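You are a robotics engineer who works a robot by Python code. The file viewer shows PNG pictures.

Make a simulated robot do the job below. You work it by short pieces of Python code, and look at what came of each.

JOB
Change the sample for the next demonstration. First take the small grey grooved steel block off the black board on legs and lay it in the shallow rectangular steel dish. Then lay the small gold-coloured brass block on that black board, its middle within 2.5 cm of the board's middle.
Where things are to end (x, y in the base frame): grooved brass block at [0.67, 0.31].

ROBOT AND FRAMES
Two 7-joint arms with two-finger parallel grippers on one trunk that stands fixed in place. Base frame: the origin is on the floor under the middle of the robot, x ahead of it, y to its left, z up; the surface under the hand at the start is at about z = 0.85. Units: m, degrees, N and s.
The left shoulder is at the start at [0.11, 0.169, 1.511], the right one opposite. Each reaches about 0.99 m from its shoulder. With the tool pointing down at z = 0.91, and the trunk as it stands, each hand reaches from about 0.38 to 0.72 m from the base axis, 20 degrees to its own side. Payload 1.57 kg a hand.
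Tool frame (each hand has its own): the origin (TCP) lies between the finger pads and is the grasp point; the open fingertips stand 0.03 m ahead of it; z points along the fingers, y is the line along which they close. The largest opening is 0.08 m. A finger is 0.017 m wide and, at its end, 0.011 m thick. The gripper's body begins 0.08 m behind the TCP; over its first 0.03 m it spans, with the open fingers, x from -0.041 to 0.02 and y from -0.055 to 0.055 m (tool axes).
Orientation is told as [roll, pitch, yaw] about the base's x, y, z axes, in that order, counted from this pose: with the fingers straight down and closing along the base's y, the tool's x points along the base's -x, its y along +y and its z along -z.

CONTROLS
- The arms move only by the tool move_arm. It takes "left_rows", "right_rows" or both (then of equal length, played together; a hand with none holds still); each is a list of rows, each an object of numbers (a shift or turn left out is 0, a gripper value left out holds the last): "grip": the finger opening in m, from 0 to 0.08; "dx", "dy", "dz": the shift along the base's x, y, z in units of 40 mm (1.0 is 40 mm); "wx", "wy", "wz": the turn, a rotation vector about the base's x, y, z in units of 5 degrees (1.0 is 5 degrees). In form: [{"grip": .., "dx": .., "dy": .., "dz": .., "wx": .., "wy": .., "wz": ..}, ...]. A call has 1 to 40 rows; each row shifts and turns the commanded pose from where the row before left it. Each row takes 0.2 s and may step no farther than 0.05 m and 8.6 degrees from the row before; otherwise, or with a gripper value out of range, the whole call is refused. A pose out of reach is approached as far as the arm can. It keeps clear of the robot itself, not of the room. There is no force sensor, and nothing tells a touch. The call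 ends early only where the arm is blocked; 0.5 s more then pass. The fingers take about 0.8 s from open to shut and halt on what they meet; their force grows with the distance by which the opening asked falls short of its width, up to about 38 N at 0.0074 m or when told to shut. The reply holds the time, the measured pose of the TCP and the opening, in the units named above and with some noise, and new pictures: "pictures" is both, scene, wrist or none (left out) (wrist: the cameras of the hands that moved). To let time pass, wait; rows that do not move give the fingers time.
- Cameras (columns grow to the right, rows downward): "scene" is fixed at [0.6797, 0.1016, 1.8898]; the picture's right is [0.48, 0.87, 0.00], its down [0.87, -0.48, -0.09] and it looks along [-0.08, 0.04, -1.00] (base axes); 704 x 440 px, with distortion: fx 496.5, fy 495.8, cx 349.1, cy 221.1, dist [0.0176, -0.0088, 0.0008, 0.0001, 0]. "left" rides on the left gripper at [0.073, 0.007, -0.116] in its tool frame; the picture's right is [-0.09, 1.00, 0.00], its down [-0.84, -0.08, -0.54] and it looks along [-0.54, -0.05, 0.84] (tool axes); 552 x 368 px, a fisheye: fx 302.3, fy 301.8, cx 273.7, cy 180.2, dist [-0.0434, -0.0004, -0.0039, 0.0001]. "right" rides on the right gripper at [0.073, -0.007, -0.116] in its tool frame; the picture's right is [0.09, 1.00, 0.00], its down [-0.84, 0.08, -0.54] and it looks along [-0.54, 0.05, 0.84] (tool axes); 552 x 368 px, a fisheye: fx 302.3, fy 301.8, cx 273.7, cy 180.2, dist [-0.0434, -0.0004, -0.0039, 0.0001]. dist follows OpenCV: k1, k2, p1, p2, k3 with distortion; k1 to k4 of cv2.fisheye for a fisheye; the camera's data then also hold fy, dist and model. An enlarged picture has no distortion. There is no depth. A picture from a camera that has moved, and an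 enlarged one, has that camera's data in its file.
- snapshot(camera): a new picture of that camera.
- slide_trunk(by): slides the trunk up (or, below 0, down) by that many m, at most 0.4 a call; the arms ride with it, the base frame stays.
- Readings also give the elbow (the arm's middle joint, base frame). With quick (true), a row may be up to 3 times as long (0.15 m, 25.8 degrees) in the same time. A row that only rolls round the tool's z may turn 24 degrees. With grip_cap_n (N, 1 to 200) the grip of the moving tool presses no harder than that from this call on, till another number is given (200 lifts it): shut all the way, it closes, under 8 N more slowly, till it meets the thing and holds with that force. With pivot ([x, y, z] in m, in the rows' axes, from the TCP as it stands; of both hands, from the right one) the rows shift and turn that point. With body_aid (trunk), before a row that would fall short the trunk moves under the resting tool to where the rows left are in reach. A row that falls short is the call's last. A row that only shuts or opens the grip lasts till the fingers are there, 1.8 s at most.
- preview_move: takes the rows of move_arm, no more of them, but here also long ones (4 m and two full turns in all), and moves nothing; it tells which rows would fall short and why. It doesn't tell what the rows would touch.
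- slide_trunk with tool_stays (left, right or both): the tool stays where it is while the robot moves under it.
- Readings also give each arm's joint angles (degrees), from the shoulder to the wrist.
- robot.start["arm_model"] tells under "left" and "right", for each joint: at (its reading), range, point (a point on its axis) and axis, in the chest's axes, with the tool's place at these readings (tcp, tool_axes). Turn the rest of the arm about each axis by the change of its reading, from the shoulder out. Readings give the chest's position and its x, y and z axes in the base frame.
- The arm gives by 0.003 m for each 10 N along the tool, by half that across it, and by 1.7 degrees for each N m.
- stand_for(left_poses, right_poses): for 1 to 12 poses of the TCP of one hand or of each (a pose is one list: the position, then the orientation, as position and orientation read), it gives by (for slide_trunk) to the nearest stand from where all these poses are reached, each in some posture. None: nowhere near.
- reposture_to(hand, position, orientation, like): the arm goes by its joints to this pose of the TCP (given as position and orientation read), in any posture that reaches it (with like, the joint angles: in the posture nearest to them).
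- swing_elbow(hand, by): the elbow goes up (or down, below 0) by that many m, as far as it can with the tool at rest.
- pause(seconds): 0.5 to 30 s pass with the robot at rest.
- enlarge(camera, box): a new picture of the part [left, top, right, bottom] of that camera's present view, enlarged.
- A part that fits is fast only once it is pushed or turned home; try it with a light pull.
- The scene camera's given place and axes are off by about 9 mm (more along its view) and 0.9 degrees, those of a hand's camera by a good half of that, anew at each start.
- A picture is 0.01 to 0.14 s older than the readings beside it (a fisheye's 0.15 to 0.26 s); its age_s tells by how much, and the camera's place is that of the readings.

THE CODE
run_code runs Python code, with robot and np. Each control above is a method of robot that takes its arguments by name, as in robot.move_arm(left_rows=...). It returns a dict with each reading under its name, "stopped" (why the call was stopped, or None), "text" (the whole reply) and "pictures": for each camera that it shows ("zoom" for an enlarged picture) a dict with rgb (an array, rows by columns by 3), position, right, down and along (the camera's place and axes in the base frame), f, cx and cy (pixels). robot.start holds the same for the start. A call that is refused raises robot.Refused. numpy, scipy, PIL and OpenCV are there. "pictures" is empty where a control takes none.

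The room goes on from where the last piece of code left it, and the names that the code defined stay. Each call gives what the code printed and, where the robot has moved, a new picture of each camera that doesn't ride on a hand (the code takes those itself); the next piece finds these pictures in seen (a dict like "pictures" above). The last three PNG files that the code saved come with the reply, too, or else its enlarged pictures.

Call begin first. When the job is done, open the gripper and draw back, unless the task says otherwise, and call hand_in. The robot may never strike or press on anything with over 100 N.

Request:
begin()

```text
The code runs in /workdir/runs/start0.
time_s: 0.0
left_position: [0.578, 0.4176, 1.2496]
left_orientation: [-0.1, 0.1, 0.0]
left_opening: 0.0801
left_joint angles: [81.8, 37.3, -32.9, 5.4, 22.7, -39.6, -6.2]
left_elbow: [0.3813, 0.3973, 1.4712]
right_position: [0.6978, -0.1451, 1.2187]
right_orientation: [-0.1, 0.0, 0.1]
right_opening: 0.0801
right_joint angles: [28.9, 37.6, -20.4, -0.5, 15.1, -35.0, 13.6]
right_elbow: [0.5036, -0.1917, 1.4733]
trunk travel left (down, up): [-0.825, 0.065]
chest position: [0.0046, 0.0011, 1.4245]
chest axes: [[1.0, 0.0, -0.0032], [0.0, 1.0, -0.0008], [0.0032, 0.0008, 1.0]]
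at 0 s; pictures: scene
```

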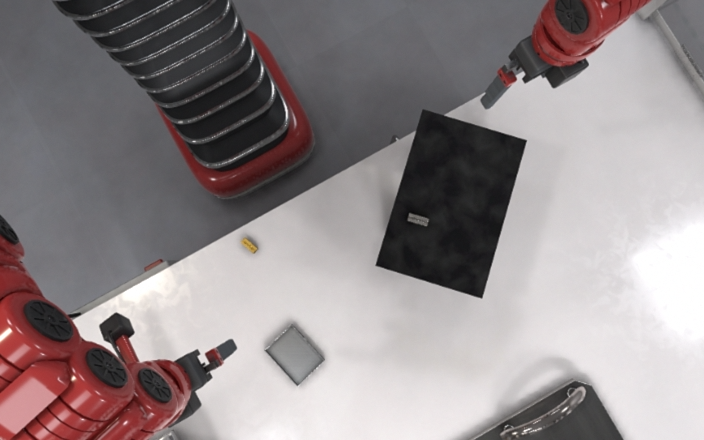

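```python
from PIL import Image
print(robot.start.keys())
for k,v in robot.start['pictures'].items():
    print(k,{a:b for a,b in v.items() if a!='rgb'})
print(robot.start['arm_model'])
a=robot.enlarge(camera='scene',box=[360,90,560,310])
Image.fromarray(a['pictures']['zoom']['rgb']).save('z1.png')
a=robot.enlarge(camera='scene',box=[220,220,360,400])
Image.fromarray(a['pictures']['zoom']['rgb']).save('z2.png')
l=robot.snapshot(camera='left'); r=robot.snapshot(camera='right')
Image.fromarray(np.vstack([l['pictures']['left']['rgb'],r['pictures']['right']['rgb']])).save('h.png')
print({a:b for a,b in l['pictures']['left'].items() if a!='rgb'})
```

```text
dict_keys(['stopped', 'text', 'time_s', 'left_position', 'left_orientation', 'left_opening', 'left_joint angles', 'left_elbow', 'right_position', 'right_orientation', 'right_opening', 'right_joint angles', 'right_elbow', 'trunk travel left (down, up)', 'chest position', 'chest axes', 'pictures', 'arm_model'])
scene {'position': array([0.6797, 0.1016, 1.8898]), 'right': array([0.485 , 0.8745, 0.    ]), 'down': array([ 0.871 , -0.483 , -0.0904]), 'along': array([-0.0791,  0.0439, -0.9959]), 'f': 496.5, 'cx': 349.1, 'cy': 221.1, 'fy': 495.8, 'dist': array([ 0.0176, -0.0088,  0.0008,  0.0001,  0.    ]), 'model': 'radial', 'age_s': 0.077}
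right {'position': array([ 0.625 , -0.1521,  1.3346]), 'right': array([-0.0926,  0.9957, -0.0014]), 'down': array([0.8381, 0.0787, 0.5397]), 'along': array([ 0.5375,  0.0489, -0.8419]), 'f': 302.3, 'cx': 273.7, 'cy': 180.2, 'fy': 301.8, 'dist': array([-0.0434, -0.0004, -0.0039,  0.0001]), 'model': 'fisheye', 'age_s': 0.243}
left {'position': array([0.5051, 0.4238, 1.3653]), 'right': array([ 0.0927,  0.9957, -0.0017]), 'down': array([ 0.8376, -0.0771,  0.5409]), 'along': array([ 0.5385, -0.0515, -0.8411]), 'f': 302.3, 'cx': 273.7, 'cy': 180.2, 'fy': 301.8, 'dist': array([-0.0434, -0.0004, -0.0039,  0.0001]), 'model': 'fisheye', 'age_s': 0.252}
{'left': {'at': [81.78, 37.26, -32.89, 5.38, 22.74, -39.57, -6.19], 'range': [[-141.0, 141.0], [-24.0, 37.0], [-36.0, 36.0], [-17.0, 37.0], [-164.0, 164.0], [-39.0, 39.0], [-172.0, 172.0]], 'point': [[0.1052, 0.1682, 0.086], [0.1186, 0.2578, -0.0601], [0.1634, 0.3506, -0.0206], [0.3786, 0.3947, 0.0446], [0.4286, 0.4001, 0.0725], [0.569, 0.4154, 0.0443], [0.5694, 0.4154, -0.0157]], 'axis': [[-0.0032, -0.0008, 1.0], [2.9691, -0.4292, 0.0092], [-0.1121, -0.7355, 1.8565], [1.1441, -3.5865, -1.352], [-0.8692, -0.0943, -0.4853], [0.3236, -2.9825, 0.0002], [-0.0054, -0.0005, 1.0]], 'slides': [False, False, False, False, False, False, False], 'tcp': [0.5702, 0.4155, -0.1707], 'tool_axes': [[-1.0, -0.0001, -0.0054], [-0.0001, 1.0, 0.0005], [0.0054, 0.0005, -1.0]]}, 'right': {'at': [28.92, 37.57, -20.4, -0.51, 15.1, -34.98, 13.61], 'range': [[-141.0, 141.0], [-24.0, 37.0], [-36.0, 36.0], [-17.0, 37.0], [-164.0, 164.0], [-39.0, 39.0], [-172.0, 172.0]], 'point': [[0.1052, -0.1705, 0.0858], [0.1851, -0.2143, -0.0594], [0.2847, -0.2465, -0.016], [0.4991, -0.1932, 0.0491], [0.5531, -0.1801, 0.0642], [0.6892, -0.1472, 0.012], [0.6895, -0.1471, -0.048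]], 'axis': [[0.0032, 0.0008, -1.0], [-1.4507, -2.6259, -0.0066], [0.6819, -0.3721, -1.843], [0.6432, -3.817, 1.0085], [0.9378, 0.2273, 0.2622], [0.7062, -2.9157, 0.0022], [0.0047, 0.0004, -1.0]], 'slides': [False, False, False, False, False, False, False], 'tcp': [0.6902, -0.1471, -0.203], 'tool_axes': [[-1.0, -0.0001, -0.0047], [-0.0001, 1.0, 0.0004], [0.0047, 0.0004, -1.0]]}}
{'position': array([0.5051, 0.4238, 1.3653]), 'right': array([ 0.0927,  0.9957, -0.0017]), 'down': array([ 0.8376, -0.0771,  0.5409]), 'along': array([ 0.5385, -0.0515, -0.8411]), 'f': 302.3, 'cx': 273.7, 'cy': 180.2, 'fy': 301.8, 'dist': array([-0.0434, -0.0004, -0.0039,  0.0001]), 'model': 'fisheye', 'age_s': 0.252}
at 0 s; pictures: z1.png, z2.png, h.png
```

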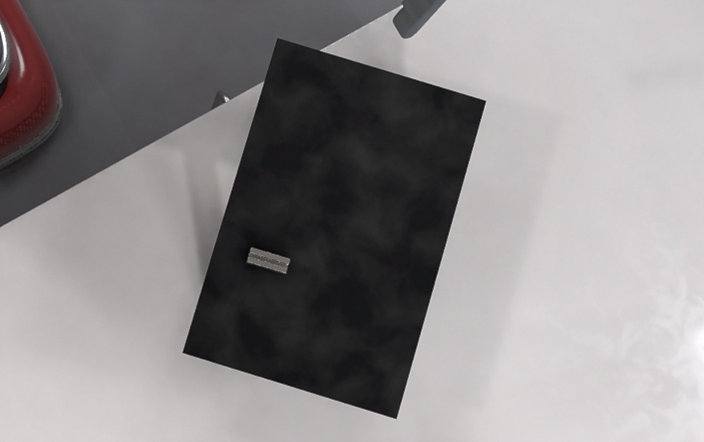

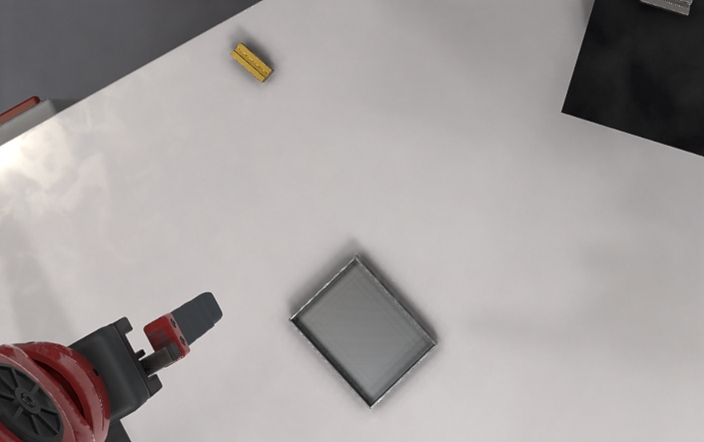

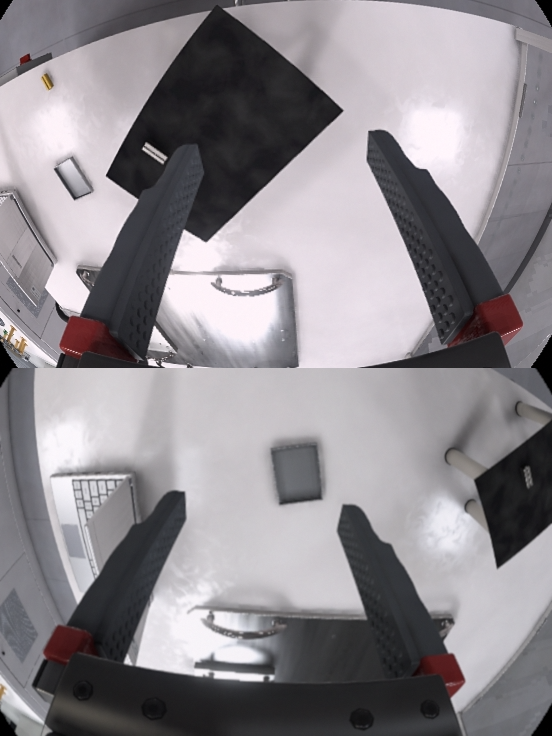

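```python
import cv2
def ray(c,u,v):
    fy=c.get('fy',c['f'])
    K=np.array([[c['f'],0,c['cx']],[0,fy,c['cy']],[0,0,1.]])
    p=np.array([[[u,v]]],float)
    m=c.get('model')
    if m=='fisheye': q=cv2.fisheye.undistortPoints(p,K,np.array(c['dist'],float))[0,0]
    elif 'dist' in c and c['dist'] is not None: q=cv2.undistortPoints(p,K,np.array(c['dist'],float))[0,0]
    else: q=np.array([(u-c['cx'])/c['f'],(v-c['cy'])/fy])
    d=q[0]*np.array(c['right'])+q[1]*np.array(c['down'])+np.array(c['along'])
    return np.array(c['position'],float),d/np.linalg.norm(d)
def atz(c,u,v,z):
    o,d=ray(c,u,v); return o+d*(z-o[2])/d[2]
def tri(obs):
    A=np.zeros((3,3));b=np.zeros(3);R=[]
    for c,u,v in obs:
        o,d=ray(c,u,v);M=np.eye(3)-np.outer(d,d);A+=M;b+=M@o;R.append((o,M))
    p=np.linalg.solve(A,b)
    return p.round(4),[round(float(np.linalg.norm(M@(p-o))),4) for o,M in R]
def proj(c,P):
    P=np.array(P,float)-c['position']
    q=np.array([P@c['right'],P@c['down'],P@c['along']])
    fy=c.get('fy',c['f'])
    K=np.array([[c['f'],0,c['cx']],[0,fy,c['cy']],[0,0,1.]])
    if c.get('model')=='fisheye':
        return cv2.fisheye.projectPoints(q.reshape(1,1,3),np.zeros(3),np.zeros(3),K,np.array(c['dist'],float))[0].ravel()
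    D=np.array(c['dist'],float) if c.get('dist') is not None else np.zeros(5)
    return cv2.projectPoints(q.reshape(1,1,3),np.zeros(3),np.zeros(3),K,D)[0].ravel()
S=robot.start['pictures']['scene'];L=l['pictures']['left'];R=r['pictures']['right']
print('c1',tri([(S,423,109.5),(L,218,5)]))
print('c2',tri([(S,526.5,140.5),(L,343.5,110.5)]))
print('c3',tri([(S,482.5,298),(L,206,241.5),(R,497,568-368)]))
print('c4',tri([(S,375.5,265.5),(L,106,175.5),(R,475,479-368)]))
print('grey',tri([(S,418,219.5),(L,154.5,153.5),(R,529,476-368)]))
print('brass',tri([(S,249.5,245),(L,47,81)]))
print('dish',tri([(S,295,354),(L,73,178),(R,297,473-368)]))
print({a:b for a,b in a['pictures']['zoom'].items() if a!='rgb'})
```

```text
c1 (array([0.4918, 0.3595, 0.9972]), [0.0023, 0.0023])
c2 (array([0.638 , 0.4984, 1.0003]), [0.0034, 0.0034])
c3 (array([0.8465, 0.2765, 0.9998]), [0.0055, 0.0054, 0.0053])
c4 (array([0.7012, 0.1381, 1.0018]), [0.0052, 0.0038, 0.0045])
grey (array([0.667 , 0.2443, 1.0142]), [0.0039, 0.0039, 0.0043])
brass (array([ 0.5379, -0.0579,  0.8647]), [0.0042, 0.0042])
dish (array([ 0.7825, -0.0919,  0.8493]), [0.0094, 0.0035, 0.0069])
{'position': array([0.6797, 0.1016, 1.8898]), 'right': array([0.485 , 0.8745, 0.    ]), 'down': array([ 0.871 , -0.483 , -0.0904]), 'along': array([-0.0791,  0.0439, -0.9959]), 'f': 1219.9, 'cx': 496.9, 'cy': 2.7, 'age_s': 0.077}
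at 0 s; pictures: none, as the robot has not moved
```

```python
def t(**k):
    try: print(k, '->', robot.stand_for(**k)['text'])
    except Exception as e: print(k,'ERR',e)
for h in ['left_poses','right_poses']:
    t(**{h:[[0.667,0.244,1.03,0,0,47],[0.667,0.244,1.12,0,0,47]]})
    for y in [-45,0,45,90]:
        t(**{h:[[0.78,-0.09,0.88,0,0,y],[0.78,-0.09,0.98,0,0,y]]})
    t(**{h:[[0.538,-0.058,0.88,0,0,17],[0.538,-0.058,1.08,0,0,17]]})
    for y in [0,45]:
        t(**{h:[[0.67,0.315,1.03,0,0,y],[0.67,0.315,1.1,0,0,y]]})
a=robot.enlarge(camera='scene',box=[385,195,455,245]);Z1=a['pictures']['zoom']
Image.fromarray(Z1['rgb']).save('z1.png')
a=robot.enlarge(camera='scene',box=[215,220,285,270]);Z2=a['pictures']['zoom']
Image.fromarray(Z2['rgb']).save('z2.png')
a=robot.enlarge(camera='right',box=[430,20,552,210]);Z3=a['pictures']['zoom']
Image.fromarray(Z3['rgb']).save('z3.png')
```

```text
{'left_poses': [[0.667, 0.244, 1.03, 0, 0, 47], [0.667, 0.244, 1.12, 0, 0, 47]]} -> by: 0.0
{'left_poses': [[0.78, -0.09, 0.88, 0, 0, -45], [0.78, -0.09, 0.98, 0, 0, -45]]} -> by: None
{'left_poses': [[0.78, -0.09, 0.88, 0, 0, 0], [0.78, -0.09, 0.98, 0, 0, 0]]} -> by: None
{'left_poses': [[0.78, -0.09, 0.88, 0, 0, 45], [0.78, -0.09, 0.98, 0, 0, 45]]} -> by: None
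{'left_poses': [[0.78, -0.09, 0.88, 0, 0, 90], [0.78, -0.09, 0.98, 0, 0, 90]]} -> by: None
{'left_poses': [[0.538, -0.058, 0.88, 0, 0, 17], [0.538, -0.058, 1.08, 0, 0, 17]]} -> by: None
{'left_poses': [[0.67, 0.315, 1.03, 0, 0, 0], [0.67, 0.315, 1.1, 0, 0, 0]]} -> by: -0.1
{'left_poses': [[0.67, 0.315, 1.03, 0, 0, 45], [0.67, 0.315, 1.1, 0, 0, 45]]} -> by: -0.1
{'right_poses': [[0.667, 0.244, 1.03, 0, 0, 47], [0.667, 0.244, 1.12, 0, 0, 47]]} -> by: None
{'right_poses': [[0.78, -0.09, 0.88, 0, 0, -45], [0.78, -0.09, 0.98, 0, 0, -45]]} -> by: None
{'right_poses': [[0.78, -0.09, 0.88, 0, 0, 0], [0.78, -0.09, 0.98, 0, 0, 0]]} -> by: None
{'right_poses': [[0.78, -0.09, 0.88, 0, 0, 45], [0.78, -0.09, 0.98, 0, 0, 45]]} -> by: None
{'right_poses': [[0.78, -0.09, 0.88, 0, 0, 90], [0.78, -0.09, 0.98, 0, 0, 90]]} -> by: None
{'right_poses': [[0.538, -0.058, 0.88, 0, 0, 17], [0.538, -0.058, 1.08, 0, 0, 17]]} -> by: None
{'right_poses': [[0.67, 0.315, 1.03, 0, 0, 0], [0.67, 0.315, 1.1, 0, 0, 0]]} -> by: None
{'right_poses': [[0.67, 0.315, 1.03, 0, 0, 45], [0.67, 0.315, 1.1, 0, 0, 45]]} -> by: None
at 0 s; pictures: scene, z1.png, z2.png, z3.png
```

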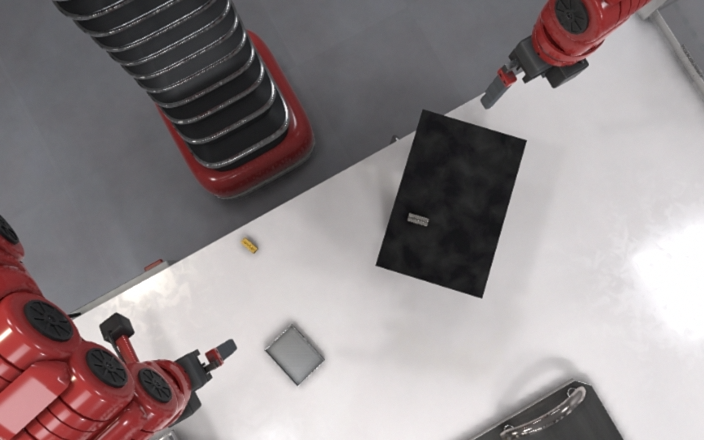

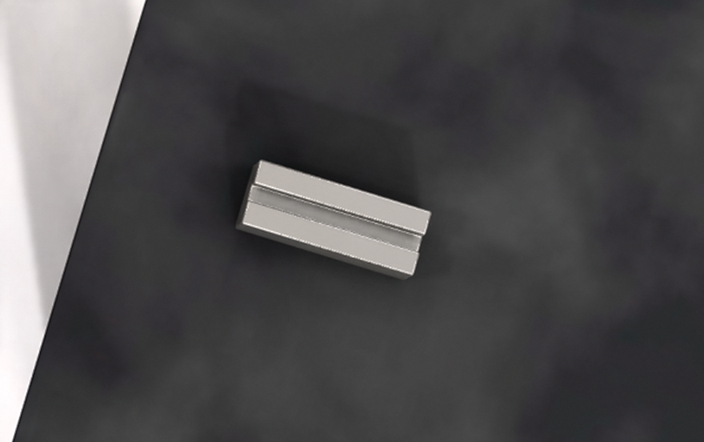

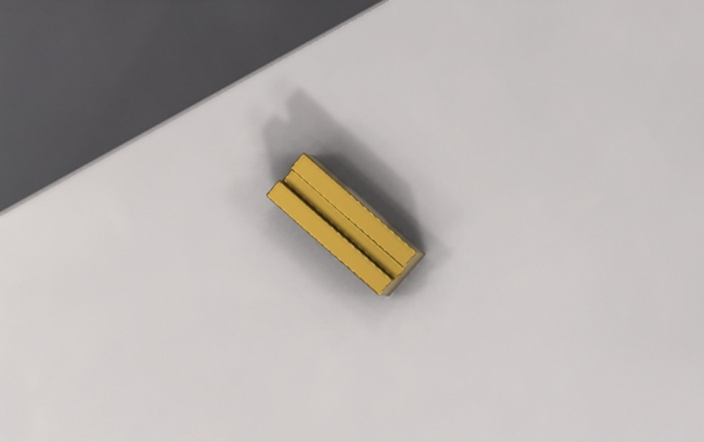

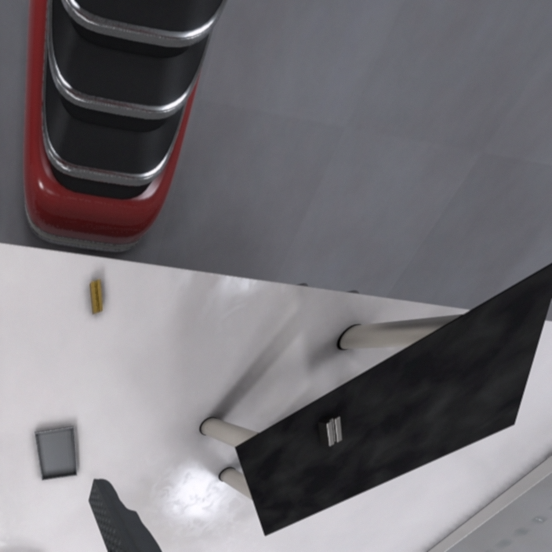

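```python
from scipy.spatial.transform import Rotation as Ro
from scipy.optimize import least_squares
AM=robot.start['arm_model']
R0=np.diag([-1.,1,-1])
def rpy2R(o): return Ro.from_euler('xyz',o,degrees=True).as_matrix()@R0
def R2rpy(Rm): return Ro.from_matrix(Rm@R0.T).as_euler('xyz',degrees=True)
CP=np.array(robot.start['chest position']);CA=np.array(robot.start['chest axes']).T
def fk(h,q,dz=0):
    m=AM[h];Rm=np.eye(3);t=np.zeros(3)
    for i in range(7):
        Ri=Ro.from_rotvec(np.array(m['axis'][i])*np.radians(q[i]-m['at'][i])).as_matrix()
        p=np.array(m['point'][i]);t=t+Rm@(p-Ri@p);Rm=Rm@Ri
    p=Rm@np.array(m['tcp'])+t;Rt=Rm@np.array(m['tool_axes']).T
    return CP+CA@p+[0,0,dz],CA@Rt
for h in ['left','right']:
    p,Rm=fk(h,AM[h]['at']);print(p,R2rpy(Rm))
def ik(h,p,Rm,dz=None,q0=None,n=6,mg=1.0):
    rg=np.array(AM[h]['range']);lo=rg[:,0]+mg;hi=rg[:,1]-mg
    best=None;rs=np.random.RandomState(0)
    free=dz is None
    if free: lo=np.r_[lo,-0.5];hi=np.r_[hi,0.06]
    def f(x):
        pp,RR=fk(h,x[:7],x[7] if free else dz)
        return np.r_[(pp-p)*100,Ro.from_matrix(RR@Rm.T).as_rotvec()*20]
    for k in range(n):
        x0=np.array(q0 if q0 is not None else AM[h]['at'],float) if k==0 else rs.uniform(lo[:7],hi[:7])*0.7
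        if free:x0=np.r_[x0,-0.15]
        x0=np.clip(x0,lo+1e-3,hi-1e-3)
        s=least_squares(f,x0,bounds=(lo,hi),max_nfev=60,x_scale=np.r_[np.ones(7)*20,0.1] if free else 20.)
        if best is None or s.cost<best.cost:best=s
        if best.cost<1e-4:break
    return round(float(np.sqrt(2*best.cost)),2),best.x.round(2)
import time
t0=time.time()
for h in ['left','right']:
  for nm,p in [('grey',[.667,.244,1.03]),('dish',[.78,-.09,.88]),('brass',[.538,-.058,.88]),('mid',[.67,.315,1.03])]:
    for pitch in [0,-20,-40]:
        sh=np.array([.11,.169 if h=='left' else -.169]);az=np.degrees(np.arctan2(p[1]-sh[1],p[0]-sh[0]))
        print(h,nm,pitch,round(az),ik(h,np.array(p),rpy2R([0,pitch,az]),n=3))
print(time.time()-t0)
```

```text
[0.57425376 0.41646344 1.25164296] [-0.01718599 -0.12604516  0.00582634]
[ 0.6941504  -0.1461624   1.21940904] [-0.02291342 -0.08593887  0.00581775]
left grey 0 8 (0.0, array([ 42.99,  36.  , -22.68,  -0.26,  12.95, -33.84,  11.24,  -0.17]))
left grey -20 8 (0.0, array([-29.29,  14.12,  31.67,  10.48,  44.44, -27.27,  -5.75,   0.06]))
left grey -40 8 (0.0, array([ 35.85,  35.84, -22.11, -16.  ,  14.27,  -0.1 ,   4.66,  -0.09]))
left dish 0 -21 (6.83, array([-12.17,  28.15,  -4.61,   8.65,  -0.92, -35.  ,  -0.24,  -0.28]))
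left dish -20 -21 (1.85, array([-12.18,  28.15,  -4.61,   8.65,  -0.9 , -31.79,  -0.24,  -0.29]))
left dish -40 -21 (0.0, array([-11.46,  22.2 ,  -4.98,   5.98,  -3.48, -16.95,  -0.74,  -0.13]))
left brass 0 -28 (0.0, array([ 20.86,  30.86, -34.94,  -4.85,   2.55, -23.84,  20.24,  -0.17]))
left brass -20 -28 (0.0, array([-22.61,  18.63,  -6.18,  -7.14, -46.54,  -3.76,  48.25,   0.06]))
left brass -40 -28 (0.0, array([-3.566e+01,  1.913e+01,  5.400e+00, -1.003e+01, -1.376e+01,
        7.700e+00,  1.535e+01,  1.000e-02]))
left mid 0 15 (0.0, array([ 9.250e+00,  2.612e+01,  6.320e+00,  2.130e+00,  2.530e+00,
       -2.905e+01, -7.160e+00,  2.000e-02]))
left mid -20 15 (0.0, array([ 64.45,  36.  , -34.99,  -2.99,  10.41, -21.87,  19.28,  -0.11]))
left mid -40 15 (0.0, array([-2.696e+01,  1.720e+01,  3.448e+01, -5.010e+00,  8.626e+01,
       -1.336e+01, -7.487e+01,  6.000e-02]))
right grey 0 37 (4.15, array([-30.93,  30.17,  -2.82,   6.36,   0.05, -35.76,   0.04,  -0.12]))
right grey -20 37 (0.0, array([-23.9 ,  34.58,  -7.83,   1.19,   2.57, -29.33,   3.6 ,  -0.18]))
right grey -40 37 (0.0, array([  6.34,  35.61, -31.11,  -0.71,   0.1 , -19.19,  23.34,  -0.16]))
right dish 0 7 (2.86, array([ -1.1 ,  30.17,  -2.82,   6.36,   0.05, -36.66,   0.04,  -0.27]))
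right dish -20 7 (0.0, array([ 15.41,  23.18, -15.93,   9.83, -12.76, -30.47,   3.61,  -0.16]))
right dish -40 7 (0.0, array([ 40.55,  35.12, -34.92,  -1.34,  -2.95, -17.8 ,  27.66,  -0.28]))
right brass 0 15 (0.0, array([ 20.27,  20.58, -23.17,  -6.25, -27.43, -16.01,  27.05,   0.05]))
right brass -20 15 (0.0, array([-15.55,  21.94,   0.84, -12.43, -11.92,   1.32,  11.63,   0.06]))
right brass -40 15 (0.0, array([ 3.898e+01,  1.898e+01, -2.616e+01, -1.495e+01,  2.703e+01,
        1.205e+01, -4.380e+01, -3.000e-02]))
right mid 0 41 (7.38, array([-35.2 ,  30.17,  -2.82,   6.36,   0.05, -33.58,   0.04,  -0.13]))
right mid -20 41 (2.42, array([-35.21,  30.17,  -2.82,   6.36,   0.04, -30.37,   0.04,  -0.14]))
right mid -40 41 (0.0, array([-10.01,  31.35, -22.04,   3.76,  -6.69, -23.02,  14.36,  -0.16]))
4.7912750244140625
at 0 s; pictures: none, as the robot has not moved
```

```python
def tcp_for(tip,o): return np.array(tip)-rpy2R(o)[:,2]*0.03
for pitch in [-20,-25,-30]:
  for dz in [-0.1,-0.15,-0.2,-0.25]:
    out=[]
    for tip,y in [([.667,.244,1.005],47),([.667,.244,1.10],47),([.78,-.09,1.1],14),([.78,-.09,.86],14)]:
        o=[0,pitch,y];out.append(ik('right',tcp_for(tip,o),rpy2R(o),dz=dz,n=2,mg=2)[0])
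    print('R',pitch,dz,out)
for pitch in [0,-10,-20]:
  for dz in [0,-0.05,-0.1,-0.15,-0.2]:
    out=[]
    for tip,y in [([.538,-.058,.855],17),([.538,-.058,.95],17),([.55,0,1.06],17),([.67,.315,1.06],17),([.67,.315,1.005],17)]:
        o=[0,pitch,y];out.append(ik('left',tcp_for(tip,o),rpy2R(o),dz=dz,n=2,mg=2)[0])
    print('L',pitch,dz,out)
```

```text
R -20 -0.1 [0.0, 0.0, 0.0, 0.0]
R -20 -0.15 [0.0, 1.68, 0.0, 0.0]
R -20 -0.2 [1.2, 2.27, 2.68, 0.0]
R -20 -0.25 [1.81, 4.09, 4.05, 0.0]
R -25 -0.1 [0.0, 0.14, 0.15, 0.0]
R -25 -0.15 [0.0, 0.56, 0.05, 0.0]
R -25 -0.2 [0.18, 0.99, 1.47, 0.0]
R -25 -0.25 [0.62, 3.1, 3.58, 0.0]
R -30 -0.1 [0.0, 0.12, 0.0, 0.0]
R -30 -0.15 [0.0, 0.65, 0.0, 0.0]
R -30 -0.2 [0.4, 0.02, 0.37, 0.0]
R -30 -0.25 [0.14, 2.5, 3.2, 0.0]
L 0 0 [0.0, 0.0, 0.0, 0.0, 0.0]
L 0 -0.05 [0.0, 0.0, 1.44, 0.0, 0.0]
L 0 -0.1 [0.0, 0.0, 3.94, 0.0, 0.02]
L 0 -0.15 [0.0, 0.0, 6.33, 0.38, 0.0]
L 0 -0.2 [0.0, 0.0, 6.99, 4.35, 0.0]
L -10 0 [0.0, 0.1, 0.0, 0.0, 0.0]
L -10 -0.05 [0.0, 0.0, 0.0, 0.0, 0.0]
L -10 -0.1 [0.0, 0.0, 6.39, 0.01, 0.01]
L -10 -0.15 [0.0, 0.03, 2.42, 0.0, 0.01]
L -10 -0.2 [0.37, 0.0, 5.23, 2.45, 0.0]
L -20 0 [0.0, 0.45, 0.0, 0.0, 0.0]
L -20 -0.05 [0.0, 0.0, 2.95, 0.0, 0.0]
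L -20 -0.1 [0.0, 0.0, 4.67, 2.61, 0.0]
L -20 -0.15 [0.0, 0.0, 6.31, 0.0, 2.54]
L -20 -0.2 [0.0, 3.62, 7.95, 0.38, 0.0]
at 0 s; pictures: none, as the robot has not moved
```

```python
ST={}
def upd(r):
    for k,v in r.items():
        if k.startswith(('left_','right_','chest','trunk')): ST[k]=v
    return r
upd(robot.start)
def pose(h): return np.array(ST[h+'_position'],float),rpy2R(ST[h+'_orientation'])
def tip(h):
    p,Rm=pose(h);return p+Rm[:,2]*0.03
def mkrows(p0,Ra,p1,Rb,step=0.025,astep=5,grip=None):
    d=np.array(p1)-p0;w=Ro.from_matrix(Rb@Ra.T).as_rotvec(degrees=True)
    n=max(1,int(np.ceil(max(np.linalg.norm(d)/step,np.linalg.norm(w)/astep))))
    row=dict(dx=d[0]/n/.04,dy=d[1]/n/.04,dz=d[2]/n/.04,wx=w[0]/n/5,wy=w[1]/n/5,wz=w[2]/n/5)
    row={k:float(v) for k,v in row.items()}
    if grip is not None: row['grip']=grip
    return [dict(row) for _ in range(n)]
def plan(h,wps,step=0.025,astep=5,grip=None):
    p,Rm=pose(h);rows=[]
    for tp,o in wps:
        p1=tcp_for(tp,o);R1=rpy2R(o);rows+=mkrows(p,Rm,p1,R1,step,astep,grip);p,Rm=p1,R1
    return rows
def prev(h,wps,**k):
    r=robot.preview_move(**{h+'_rows':plan(h,wps,**k)});print(r['text']);return r
def show(h):
    print(h,'tip',tip(h).round(4),'ori',ST[h+'_orientation'],'open',ST[h+'_opening'],'q',ST[h+'_joint angles'],'elbow',ST[h+'_elbow'],'chest',ST['chest position'])
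def go(h,wps,**k):
    r=upd(robot.move_arm(**{h+'_rows':plan(h,wps,**k)}))
    if r['stopped']: print('STOPPED',r['text'])
    show(h);return r
def snap(c,name=None):
    p=robot.snapshot(camera=c)['pictures'][c]
    if name: Image.fromarray(p['rgb']).save(name)
    return p
def zoom(c,box,name=None):
    p=robot.enlarge(camera=c,box=[int(x) for x in box])['pictures']['zoom']
    if name: Image.fromarray(p['rgb']).save(name)
    return p
# grey block corners from scene zoom
for z in [1.015]:
    G=np.array([atz(Z1,*uv,z) for uv in [(260,160),(431,211),(415,275),(243,224)]]);print(G,G.mean(0))
    d=(G[1]+G[2]-G[0]-G[3])/2;print(np.linalg.norm(d),np.degrees(np.arctan2(d[1],d[0])),np.linalg.norm(G[0]-G[3]))
B=np.array([atz(Z2,*uv,0.865) for uv in [(302,153),(416,254),(380,294),(266,194)]]);print(B,B.mean(0))
d=(B[1]+B[2]-B[0]-B[3])/2;print(np.linalg.norm(d),np.degrees(np.arctan2(d[1],d[0])),np.linalg.norm(B[0]-B[3]))
r=upd(robot.slide_trunk(by=-0.07));print(r['text'])
prev('right',[([.65,.228,1.075],[0,-22,45])])
```

```text
[[0.64969659 0.24059721 1.015     ]
 [0.6752971  0.26552713 1.015     ]
 [0.68492372 0.25630651 1.015     ]
 [0.65927003 0.23122441 1.015     ]] [0.66729686 0.24841381 1.015     ]
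0.03580571038376503 44.29721622553564 0.013397770595973357
[[ 0.52285308 -0.05872004  0.865     ]
 [ 0.55669053 -0.04647743  0.865     ]
 [ 0.56085402 -0.05822875  0.865     ]
 [ 0.52726037 -0.07059533  0.865     ]] [ 0.5419145  -0.05850539  0.865     ]
0.03589068553836188 20.04971038269267 0.012666753512688079
time_s: 1.2
left_position: [0.5786, 0.418, 1.1809]
left_orientation: [-0.1, 0.1, 0.0]
left_opening: 0.0801
left_joint angles: [82.0, 37.2, -33.0, 5.4, 22.7, -39.6, -6.2]
left_elbow: [0.3805, 0.3939, 1.3959]
right_position: [0.6992, -0.1461, 1.1492]
right_orientation: [-0.1, 0.0, 0.1]
right_opening: 0.0801
right_joint angles: [28.8, 37.7, -20.4, -0.7, 15.2, -34.8, 13.5]
right_elbow: [0.5062, -0.1916, 1.4067]
trunk travel left (down, up): [-0.755, 0.135]
chest position: [0.005, 0.0016, 1.3569]
chest axes: [[1.0, 0.0, -0.0035], [0.0, 1.0, -0.0009], [0.0035, 0.0009, 1.0]]
every row is in reach
at 1 s; pictures: scene
```

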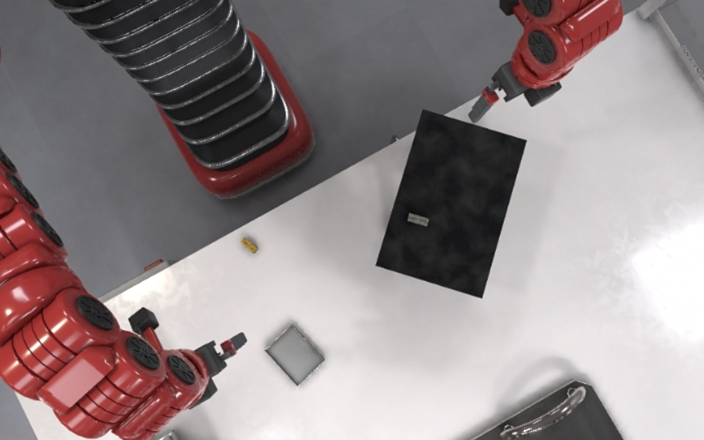

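```python
RD0=zoom('right',[240,80,360,200],'rd0.png')
go('right',[([.655,.235,1.07],[0,-22,44])],grip=0.045)
RG1=snap('right','r.png');LG1=snap('left','l.png')
```

```text
right tip [0.653  0.2353 1.0697] ori [0.2, -21.6, 43.7] open 0.0452 q [6.1, 31.5, -27.9, 2.8, 1.4, -27.3, 6.5] elbow [0.4489, 0.0124, 1.3244] chest [0.0041, 0.0019, 1.3646]
at 6 s; pictures: scene, rd0.png, r.png, l.png
```

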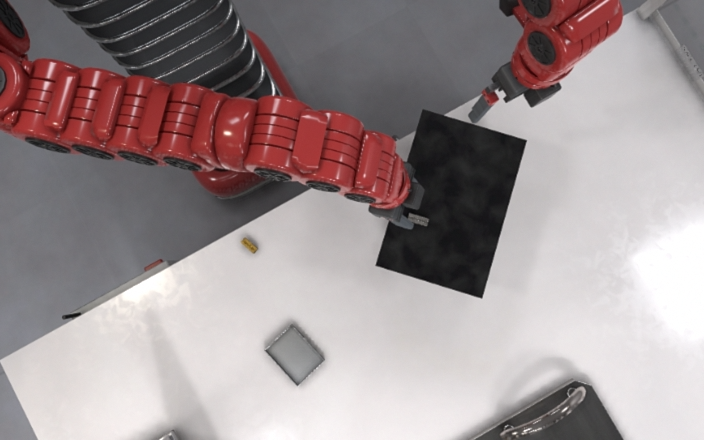

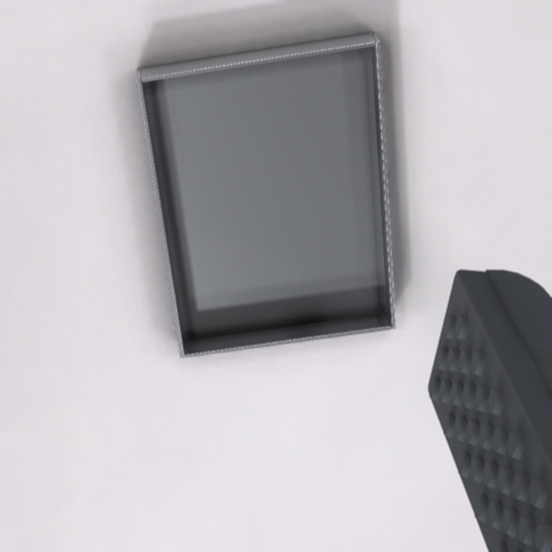

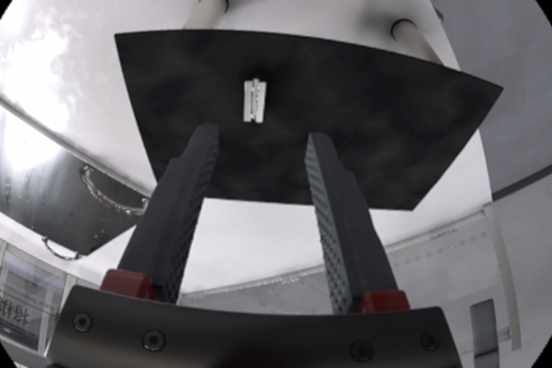

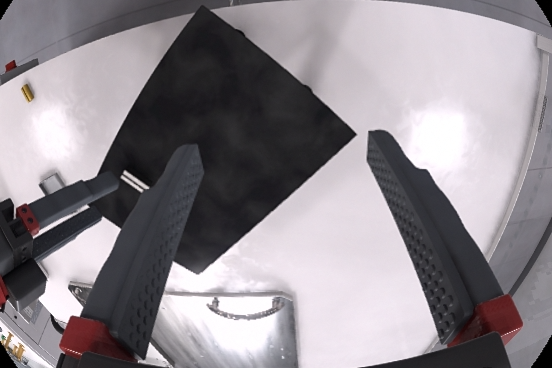

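```python
RZ1=zoom('right',[190,55,350,175],'rz1.png')
print('c1',tri([(S,423,109.5),(L,218,5),(LG1,202.5,5),(RG1,503.5,89)]))
print('c2',tri([(S,526.5,140.5),(L,343.5,110.5),(LG1,356.5,134),(RG1,413.5,210)]))
print('c4',tri([(S,375.5,265.5),(L,106,175.5),(R,475,479-368),(RG1,114,33.5)]))
print('c4 hands',tri([(L,106,175.5),(R,475,479-368),(RG1,114,33.5)]))
p,Rm=pose('right')
for s in [-1,1]:
    for x in [-0.0085,0,0.0085]:
        print(s,x,proj(RG1,p+Rm@np.array([x,s*0.0226,0.03])),proj(RZ1,p+Rm@np.array([x,s*0.0226,0.03])))
print(proj(RZ1,[.667,.2465,1.015]))
```

```text
c1 (array([0.4918, 0.3585, 0.9961]), [0.0029, 0.0022, 0.0029, 0.0022])
c2 (array([0.6416, 0.5007, 0.9962]), [0.0063, 0.0016, 0.0041, 0.0034])
c4 (array([0.7016, 0.1344, 1.0047]), [0.0088, 0.0019, 0.0044, 0.0087])
c4 hands (array([0.7022, 0.1304, 1.004 ]), [0.0044, 0.004, 0.0052])
-1 -0.0085 [231.32477383 157.96449562] [155.50915671 430.43233366]
-1 0 [231.7083948  144.34588835] [156.29561495 387.0329178 ]
-1 0.0085 [232.18004725 130.11424466] [157.1276854  341.11646619]
1 -0.0085 [311.61658665 164.39322806] [408.52308368 450.87384976]
1 0 [313.9655472  151.09080971] [416.33060665 408.64114884]
1 0.0085 [316.36306058 137.19170592] [424.58451848 363.99382716]
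[281.05132375 266.80016367]
at 6 s; pictures: rz1.png
```

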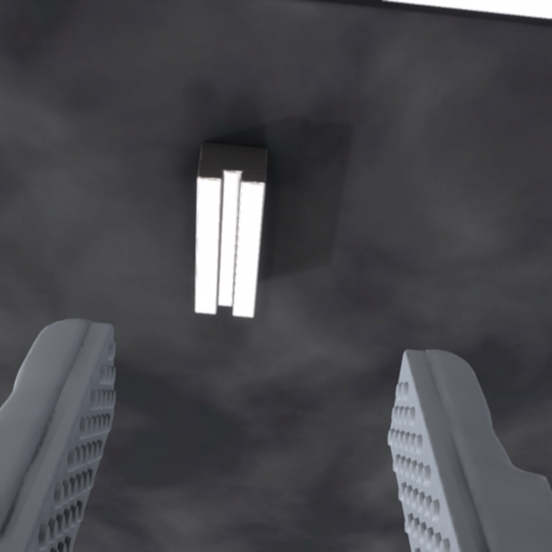

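```python
RT={}
def reg(c,h):
    c['h']=h
    c['Rt']=np.eye(3) if h=='scene' else pose(h)[1]
    c['pt']=None if h=='scene' else pose(h)[0]
    return c
reg(RZ1,'right');reg(RG1,'right');reg(LG1,'left');reg(S,'scene');reg(Z1,'scene');reg(Z2,'scene')
for c,h in [(L,'left'),(R,'right'),(Z3,'right'),(RD0,'right')]:
    c['h']=h;c['Rt']=rpy2R(robot.start[h+'_orientation']);c['pt']=np.array(robot.start[h+'_position'])
def zat(h,P,half=50,name=None):
    c=snap(h);u,v=proj(c,P);H,W=c['rgb'].shape[:2]
    u=np.clip(u,half,W-half);v=np.clip(v,half,H-half)
    return reg(zoom(h,[u-half,v-half,u+half,v+half],name),h),reg(c,h)
go('right',[([.70,.20,1.06],[0,-30,65])])
RZ2,RG2=zat('right',[.667,.2465,1.01],50,'rz2.png')
go('right',[([.62,.22,1.04],[0,-22,30])])
RZ3,RG3=zat('right',[.667,.2465,1.01],50,'rz3.png')
Image.fromarray(np.vstack([RG2['rgb'],RG3['rgb']])).save('h.png')
```

```text
right tip [0.6982 0.1985 1.0601] ori [0.0, -30.2, 65.3] open 0.0452 q [11.4, 28.0, -23.8, 5.4, 10.5, -27.0, -29.4] elbow [0.482, -0.0479, 1.2803] chest [0.0035, 0.0017, 1.3584]
right tip [0.6191 0.2206 1.0407] ori [-0.1, -22.1, 30.0] open 0.0452 q [1.0, 21.1, -31.8, 12.7, -34.0, -34.2, 10.3] elbow [0.3862, 0.045, 1.2351] chest [0.003, 0.0021, 1.3585]
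at 9 s; pictures: scene, rz2.png, rz3.png, h.png
```

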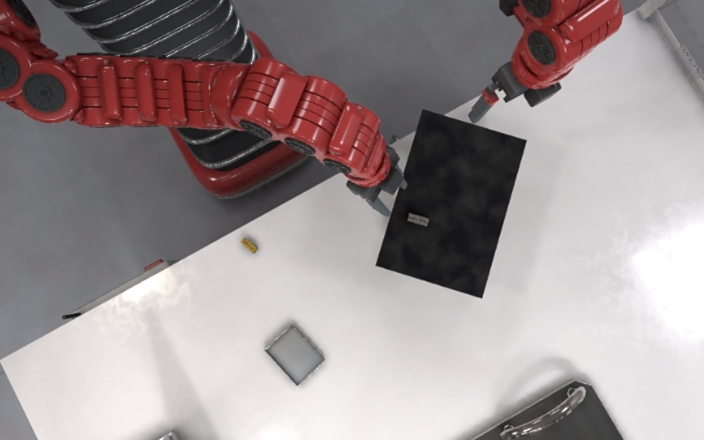

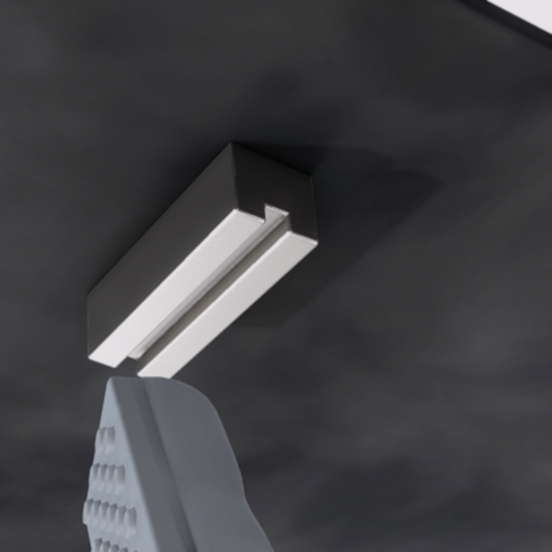

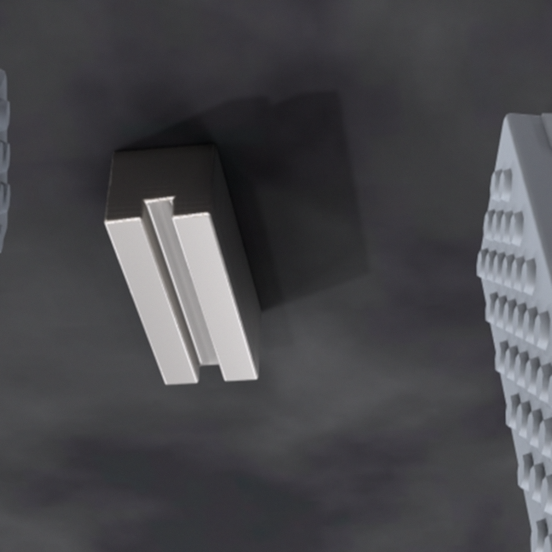

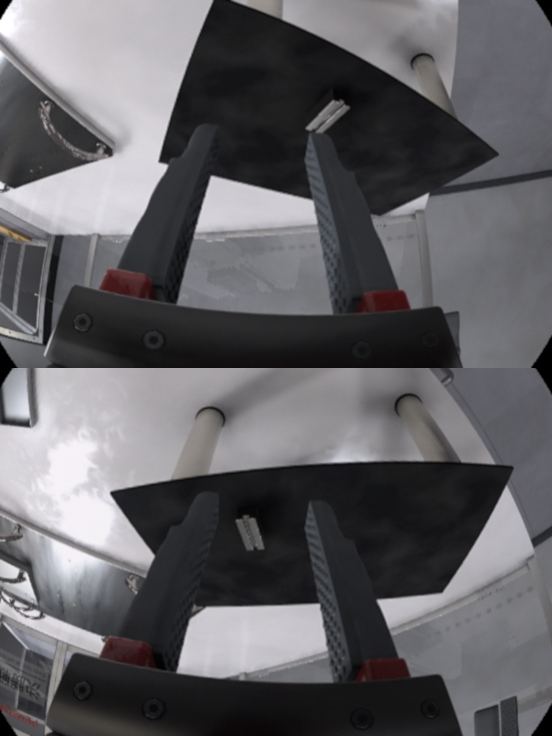

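```python
OBS={
'nR':[(Z1,243,224),(RZ1,197,177),(RZ2,236,208),(RZ3,104,220)],
'nL':[(Z1,260,160),(RZ1,266,182),(RZ2,318,241),(RZ3,210,212)],
'fR':[(Z1,415,275),(RZ1,195,313),(RZ2,88,358),(RZ3,165,384)],
'fL':[(Z1,431,211),(RZ1,254,317),(RZ3,258,379)],
'bR':[(RZ1,202,143),(RZ2,231,142),(RZ3,113,151)],
'bL':[(RZ1,268,148),(RZ2,312,176),(RZ3,215,144)],
'c1':[(S,423,109.5),(L,218,5),(LG1,202.5,5),(RG1,503.5,89),(RG2,498,154.5),(RG3,514,98)],
'c2':[(S,526.5,140.5),(L,343.5,110.5),(LG1,356.5,134),(RG1,413.5,210),(RG2,376,215),(RG3,442,224),(Z3,515,423)],
'c3':[(S,482.5,298),(L,206,241.5),(R,497,200),(RG2,159,161),(Z3,266,535)],
'c4':[(S,375.5,265.5),(L,106,175.5),(R,475,111),(RG1,114,33.5),(RG3,110,123),(Z3,236,447)],
'd1':[(S,264.8+0,350),(RD0,138,68)],
'd2':[(S,293,324.5),(RD0,378,33)],
}
# dish corners from scene zoom z2 (box 220,220,360,400)
ZD=reg(zoom('scene',[250,310,340,400],'zd.png'),'scene')
del OBS['d1'],OBS['d2']
FING=[(RZ1,113,323,-1,0.0452),(RZ1,405,350,1,0.0452)]
CAL={'scene':np.zeros(6),'left':np.zeros(6),'right':np.zeros(6)}
def cray(c,u,v,cal=None,base=None):
    o,d=base if base is not None else ray(c,u,v);x=(cal or CAL)[c['h']];Rt=c['Rt']
    return o+Rt@x[:3],Rt@Ro.from_rotvec(x[3:]).as_matrix()@Rt.T@d
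def bundle():
    names=list(OBS);P0=np.array([tri(OBS[n])[0] for n in names])
    base={n:[ray(*o) for o in OBS[n]] for n in names};fb=[ray(*f[:3]) for f in FING]
    def f(x):
        cal={'scene':x[0:6],'left':x[6:12],'right':x[12:18]};res=[]
        res+=[x[0:3]/.007,x[3:6]/.01,x[6:9]/.0035,x[9:12]/.006,x[12:15]/.0035,x[15:18]/.006]
        res+=[[(x[18]-.007)/.002,(x[19]-.0015)/.002,(x[20]-.03)/.001]]
        P=x[21:].reshape(-1,3)
        for n,p in zip(names,P):
            for (c,u,v),b in zip(OBS[n],base[n]):
                o,d=cray(c,u,v,cal,b);e=p-o;dist=e@d
                sg=np.hypot(dist*1.0/c['f'],0.0003 if c['h']=='scene' else np.hypot(0.0005,dist*0.002))
                res.append((e-d*dist)/sg)
        for (c,u,v,s,g),b in zip(FING,fb):
            p=c['pt']+c['Rt']@np.array([x[18],s*(g/2+x[19]),x[20]]);o,d=cray(c,u,v,cal,b);e=p-o
            res.append((e-d*(e@d))/0.0004)
        return np.concatenate(res)
    s=least_squares(f,np.r_[np.zeros(18),.007,.0015,.03,P0.ravel()],x_scale=0.005,loss='soft_l1')
    x=s.x;CAL.update({'scene':x[0:6],'left':x[6:12],'right':x[12:18]})
    cov=np.linalg.inv(s.jac.T@s.jac);sd=np.sqrt(np.diag(cov))
    for k in CAL:print(k,(CAL[k][:3]*1000).round(1),np.degrees(CAL[k][3:]).round(2))
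    print('finger',x[18:21].round(4),'cost',s.cost,len(s.fun))
    PT=dict(zip(names,x[21:].reshape(-1,3)))
    for i,n in enumerate(names):print(n,PT[n].round(4),(sd[21+3*i:24+3*i]*1000).round(1))
    return PT
PT=bundle()
```

```text
scene [ 1.5 -6.3  8.9] [-0.11 -0.   -0.49]
left [-5.1 -6.   7.1] [ 0.25 -0.14  0.09]
right [-3.3  4.6 -0.3] [-0.31 -0.34 -0.13]
finger [0.0064 0.0019 0.0299] cost 16.08295143904688 162
nR [0.6618 0.2238 1.02  ] [0.6 0.7 1.8]
nL [0.6523 0.2334 1.02  ] [0.6 0.7 1.8]
fR [0.6878 0.2487 1.0205] [0.6 0.8 1.8]
fL [0.6782 0.258  1.0208] [0.7 0.8 1.9]
bR [0.6618 0.2238 1.0086] [0.8 0.9 1.9]
bL [0.6525 0.2335 1.0086] [0.8 0.9 2. ]
c1 [0.4967 0.3534 1.0059] [1.3 1.9 2.4]
c2 [0.6422 0.4912 1.0054] [1.6 2.8 2.5]
c3 [0.846  0.2714 1.008 ] [1.8 1.9 2.4]
c4 [0.7029 0.1344 1.008 ] [1.4 1.2 2.1]
at 9 s; pictures: zd.png
```

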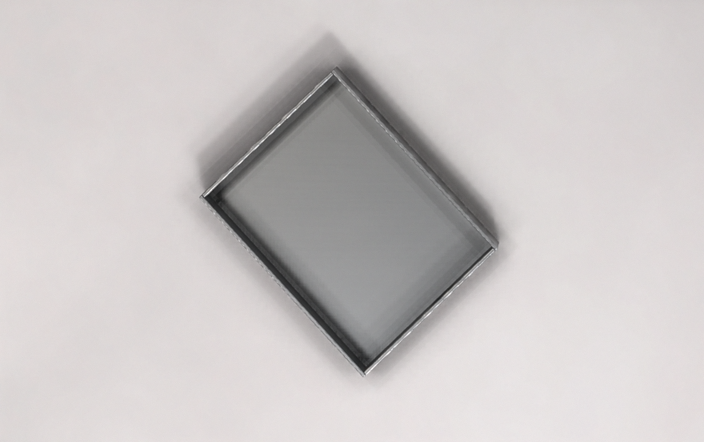

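```python
prev('right',[([.671,.242,1.04],[0,-20,43.7]),([.671,.242,1.013],[0,-20,43.7]),([.671,.242,1.06],[0,-20,43.7]),([.72,.05,1.06],[0,-20,25]),([.78,-.09,.98],[0,-20,14]),([.78,-.09,.862],[0,-20,14])])
go('right',[([.671,.242,1.04],[0,-20,43.7])],grip=0.036)
go('right',[([.671,.242,1.028],[0,-20,43.7])])
RZ4,RG4=zat('right',[.670,.241,1.02],55,'rz4.png')
LZ4,LG4=zat('left',[.670,.241,1.02],35,'lz4.png')
def cproj(c,P):
    x=CAL[c['h']];Rt=c['Rt'];o=c['position']+Rt@x[:3]
    d=Rt@Ro.from_rotvec(x[3:]).as_matrix().T@Rt.T@(np.array(P)-o)
    return proj(c,c['position']+d)
for n in ['nR','nL','fR','fL','bR','bL']:print(n,cproj(RZ4,PT[n]).round(),cproj(LZ4,PT[n]).round())
```

```text
every row is in reach
right tip [0.6719 0.2415 1.0399] ori [-0.1, -19.7, 43.7] open 0.0361 q [-9.3, 30.0, -17.5, 3.4, -0.3, -27.9, 0.6] elbow [0.4583, 0.0402, 1.3022] chest [0.0043, 0.0034, 1.3575]
right tip [0.6721 0.2421 1.0272] ori [0.0, -20.1, 43.5] open 0.0361 q [-8.2, 29.3, -18.2, 3.6, -1.4, -27.5, 0.8] elbow [0.4587, 0.0353, 1.292] chest [0.0044, 0.0032, 1.3575]
nR [180. 114.] [205. 234.]
nL [310. 123.] [237. 184.]
fR [168. 355.] [389. 344.]
fL [277. 363.] [420. 298.]
bR [186.  47.] [235. 201.]
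bL [310.  57.] [267. 152.]
at 11 s; pictures: scene, rz4.png, lz4.png
```

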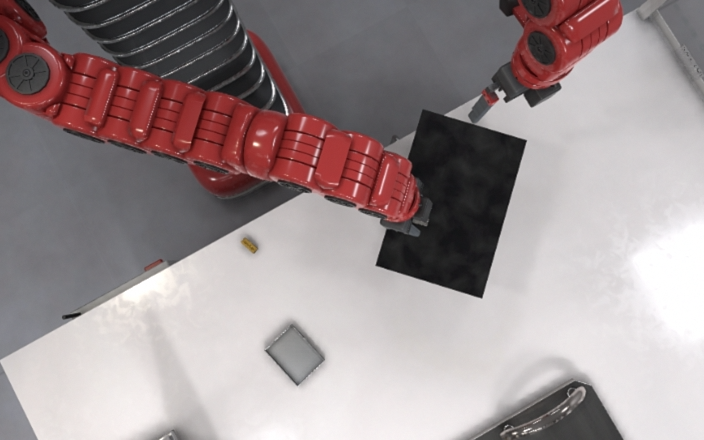

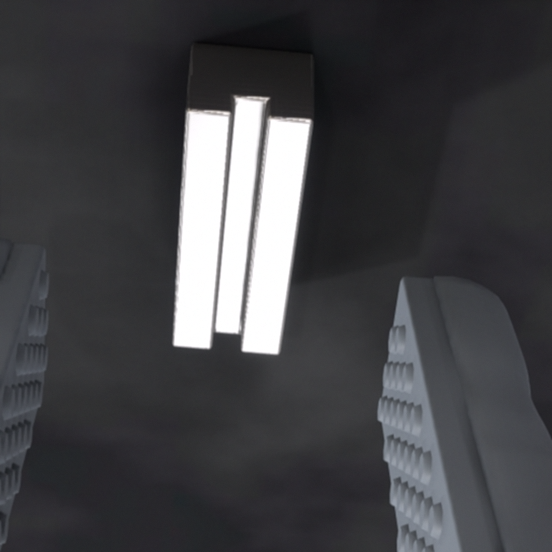

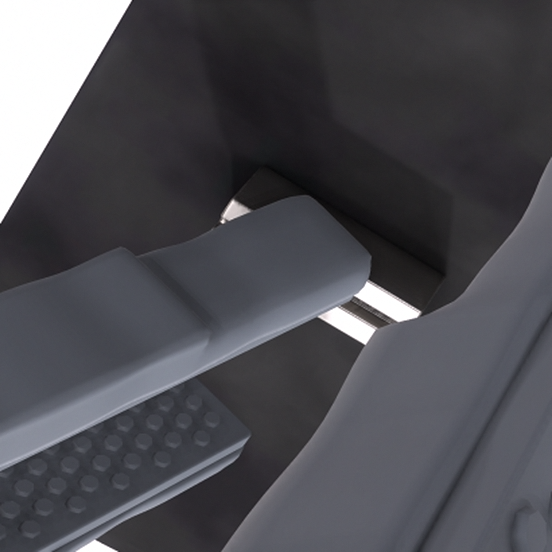

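```python
go('right',[([.671,.2425,1.0135],[0,-20,43.7])],step=0.006)
RZ5,RG5=zat('right',[.670,.241,1.02],55,'rz5.png')
LZ5,LG5=zat('left',[.668,.239,1.02],35,'lz5.png')
for n in ['nR','nL','fR','fL','bR','bL']:print(n,cproj(RZ5,PT[n]).round(),cproj(LZ5,PT[n]).round())
```

```text
right tip [0.6706 0.2437 1.0133] ori [0.0, -20.2, 43.5] open 0.0361 q [-8.2, 29.0, -18.3, 3.2, -2.1, -26.7, 0.9] elbow [0.4558, 0.0367, 1.2829] chest [0.0043, 0.0033, 1.3575]
nR [173. 110.] [221. 247.]
nL [312. 120.] [252. 198.]
fR [165. 351.] [404. 357.]
fL [279. 360.] [435. 312.]
bR [181.  35.] [251. 215.]
bL [313.  46.] [282. 167.]
at 12 s; pictures: scene, rz5.png, lz5.png
```

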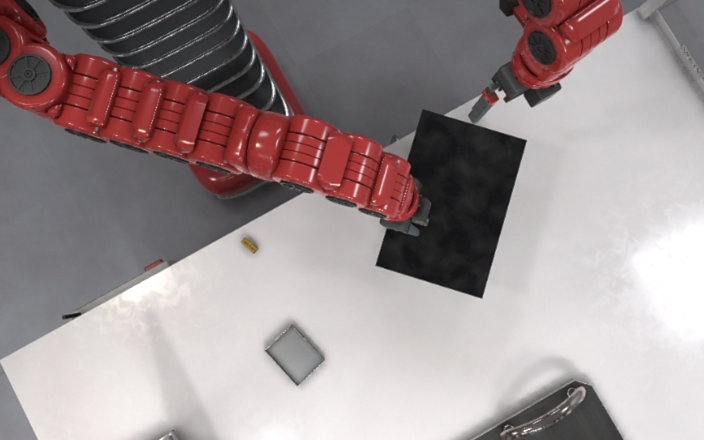

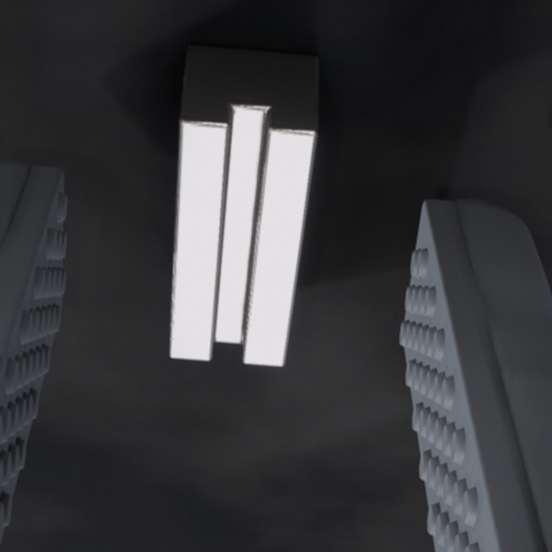

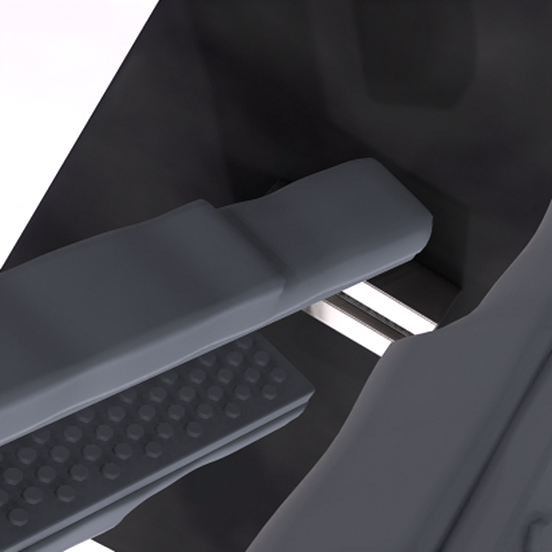

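```python
r=upd(robot.move_arm(right_rows=[{'grip':0.0}],grip_cap_n=20));show('right')
r=upd(robot.pause(seconds=0.6));show('right')
GTIP=tip('right').copy()
RZ6,RG6=zat('right',tip('right'),55,'rz6.png')
r=upd(robot.move_arm(right_rows=[{'dz':0.12}]*2+[{'dz':0.25}]*2));show('right')
RZ7,RG7=zat('right',tip('right'),55,'rz7.png')
LZ7,LG7=zat('left',tip('right'),35,'lz7.png')
```

```text
right tip [0.6716 0.2424 1.0133] ori [0.2, -20.1, 43.9] open 0.0128 q [-8.5, 29.1, -18.0, 3.1, -1.5, -26.7, 0.2] elbow [0.4601, 0.0403, 1.2804] chest [0.0043, 0.0033, 1.3575]
right tip [0.6715 0.2423 1.0133] ori [0.2, -20.1, 43.9] open 0.0128 q [-8.5, 29.1, -18.0, 3.1, -1.6, -26.7, 0.2] elbow [0.4601, 0.0403, 1.2804] chest [0.0043, 0.0033, 1.3576]
right tip [0.6701 0.2425 1.0427] ori [0.1, -20.0, 44.0] open 0.0128 q [-8.2, 29.7, -18.2, 4.0, -0.6, -28.3, 0.4] elbow [0.4607, 0.0364, 1.2959] chest [0.0044, 0.0034, 1.3575]
at 17 s; pictures: scene, rz6.png, rz7.png, lz7.png
```

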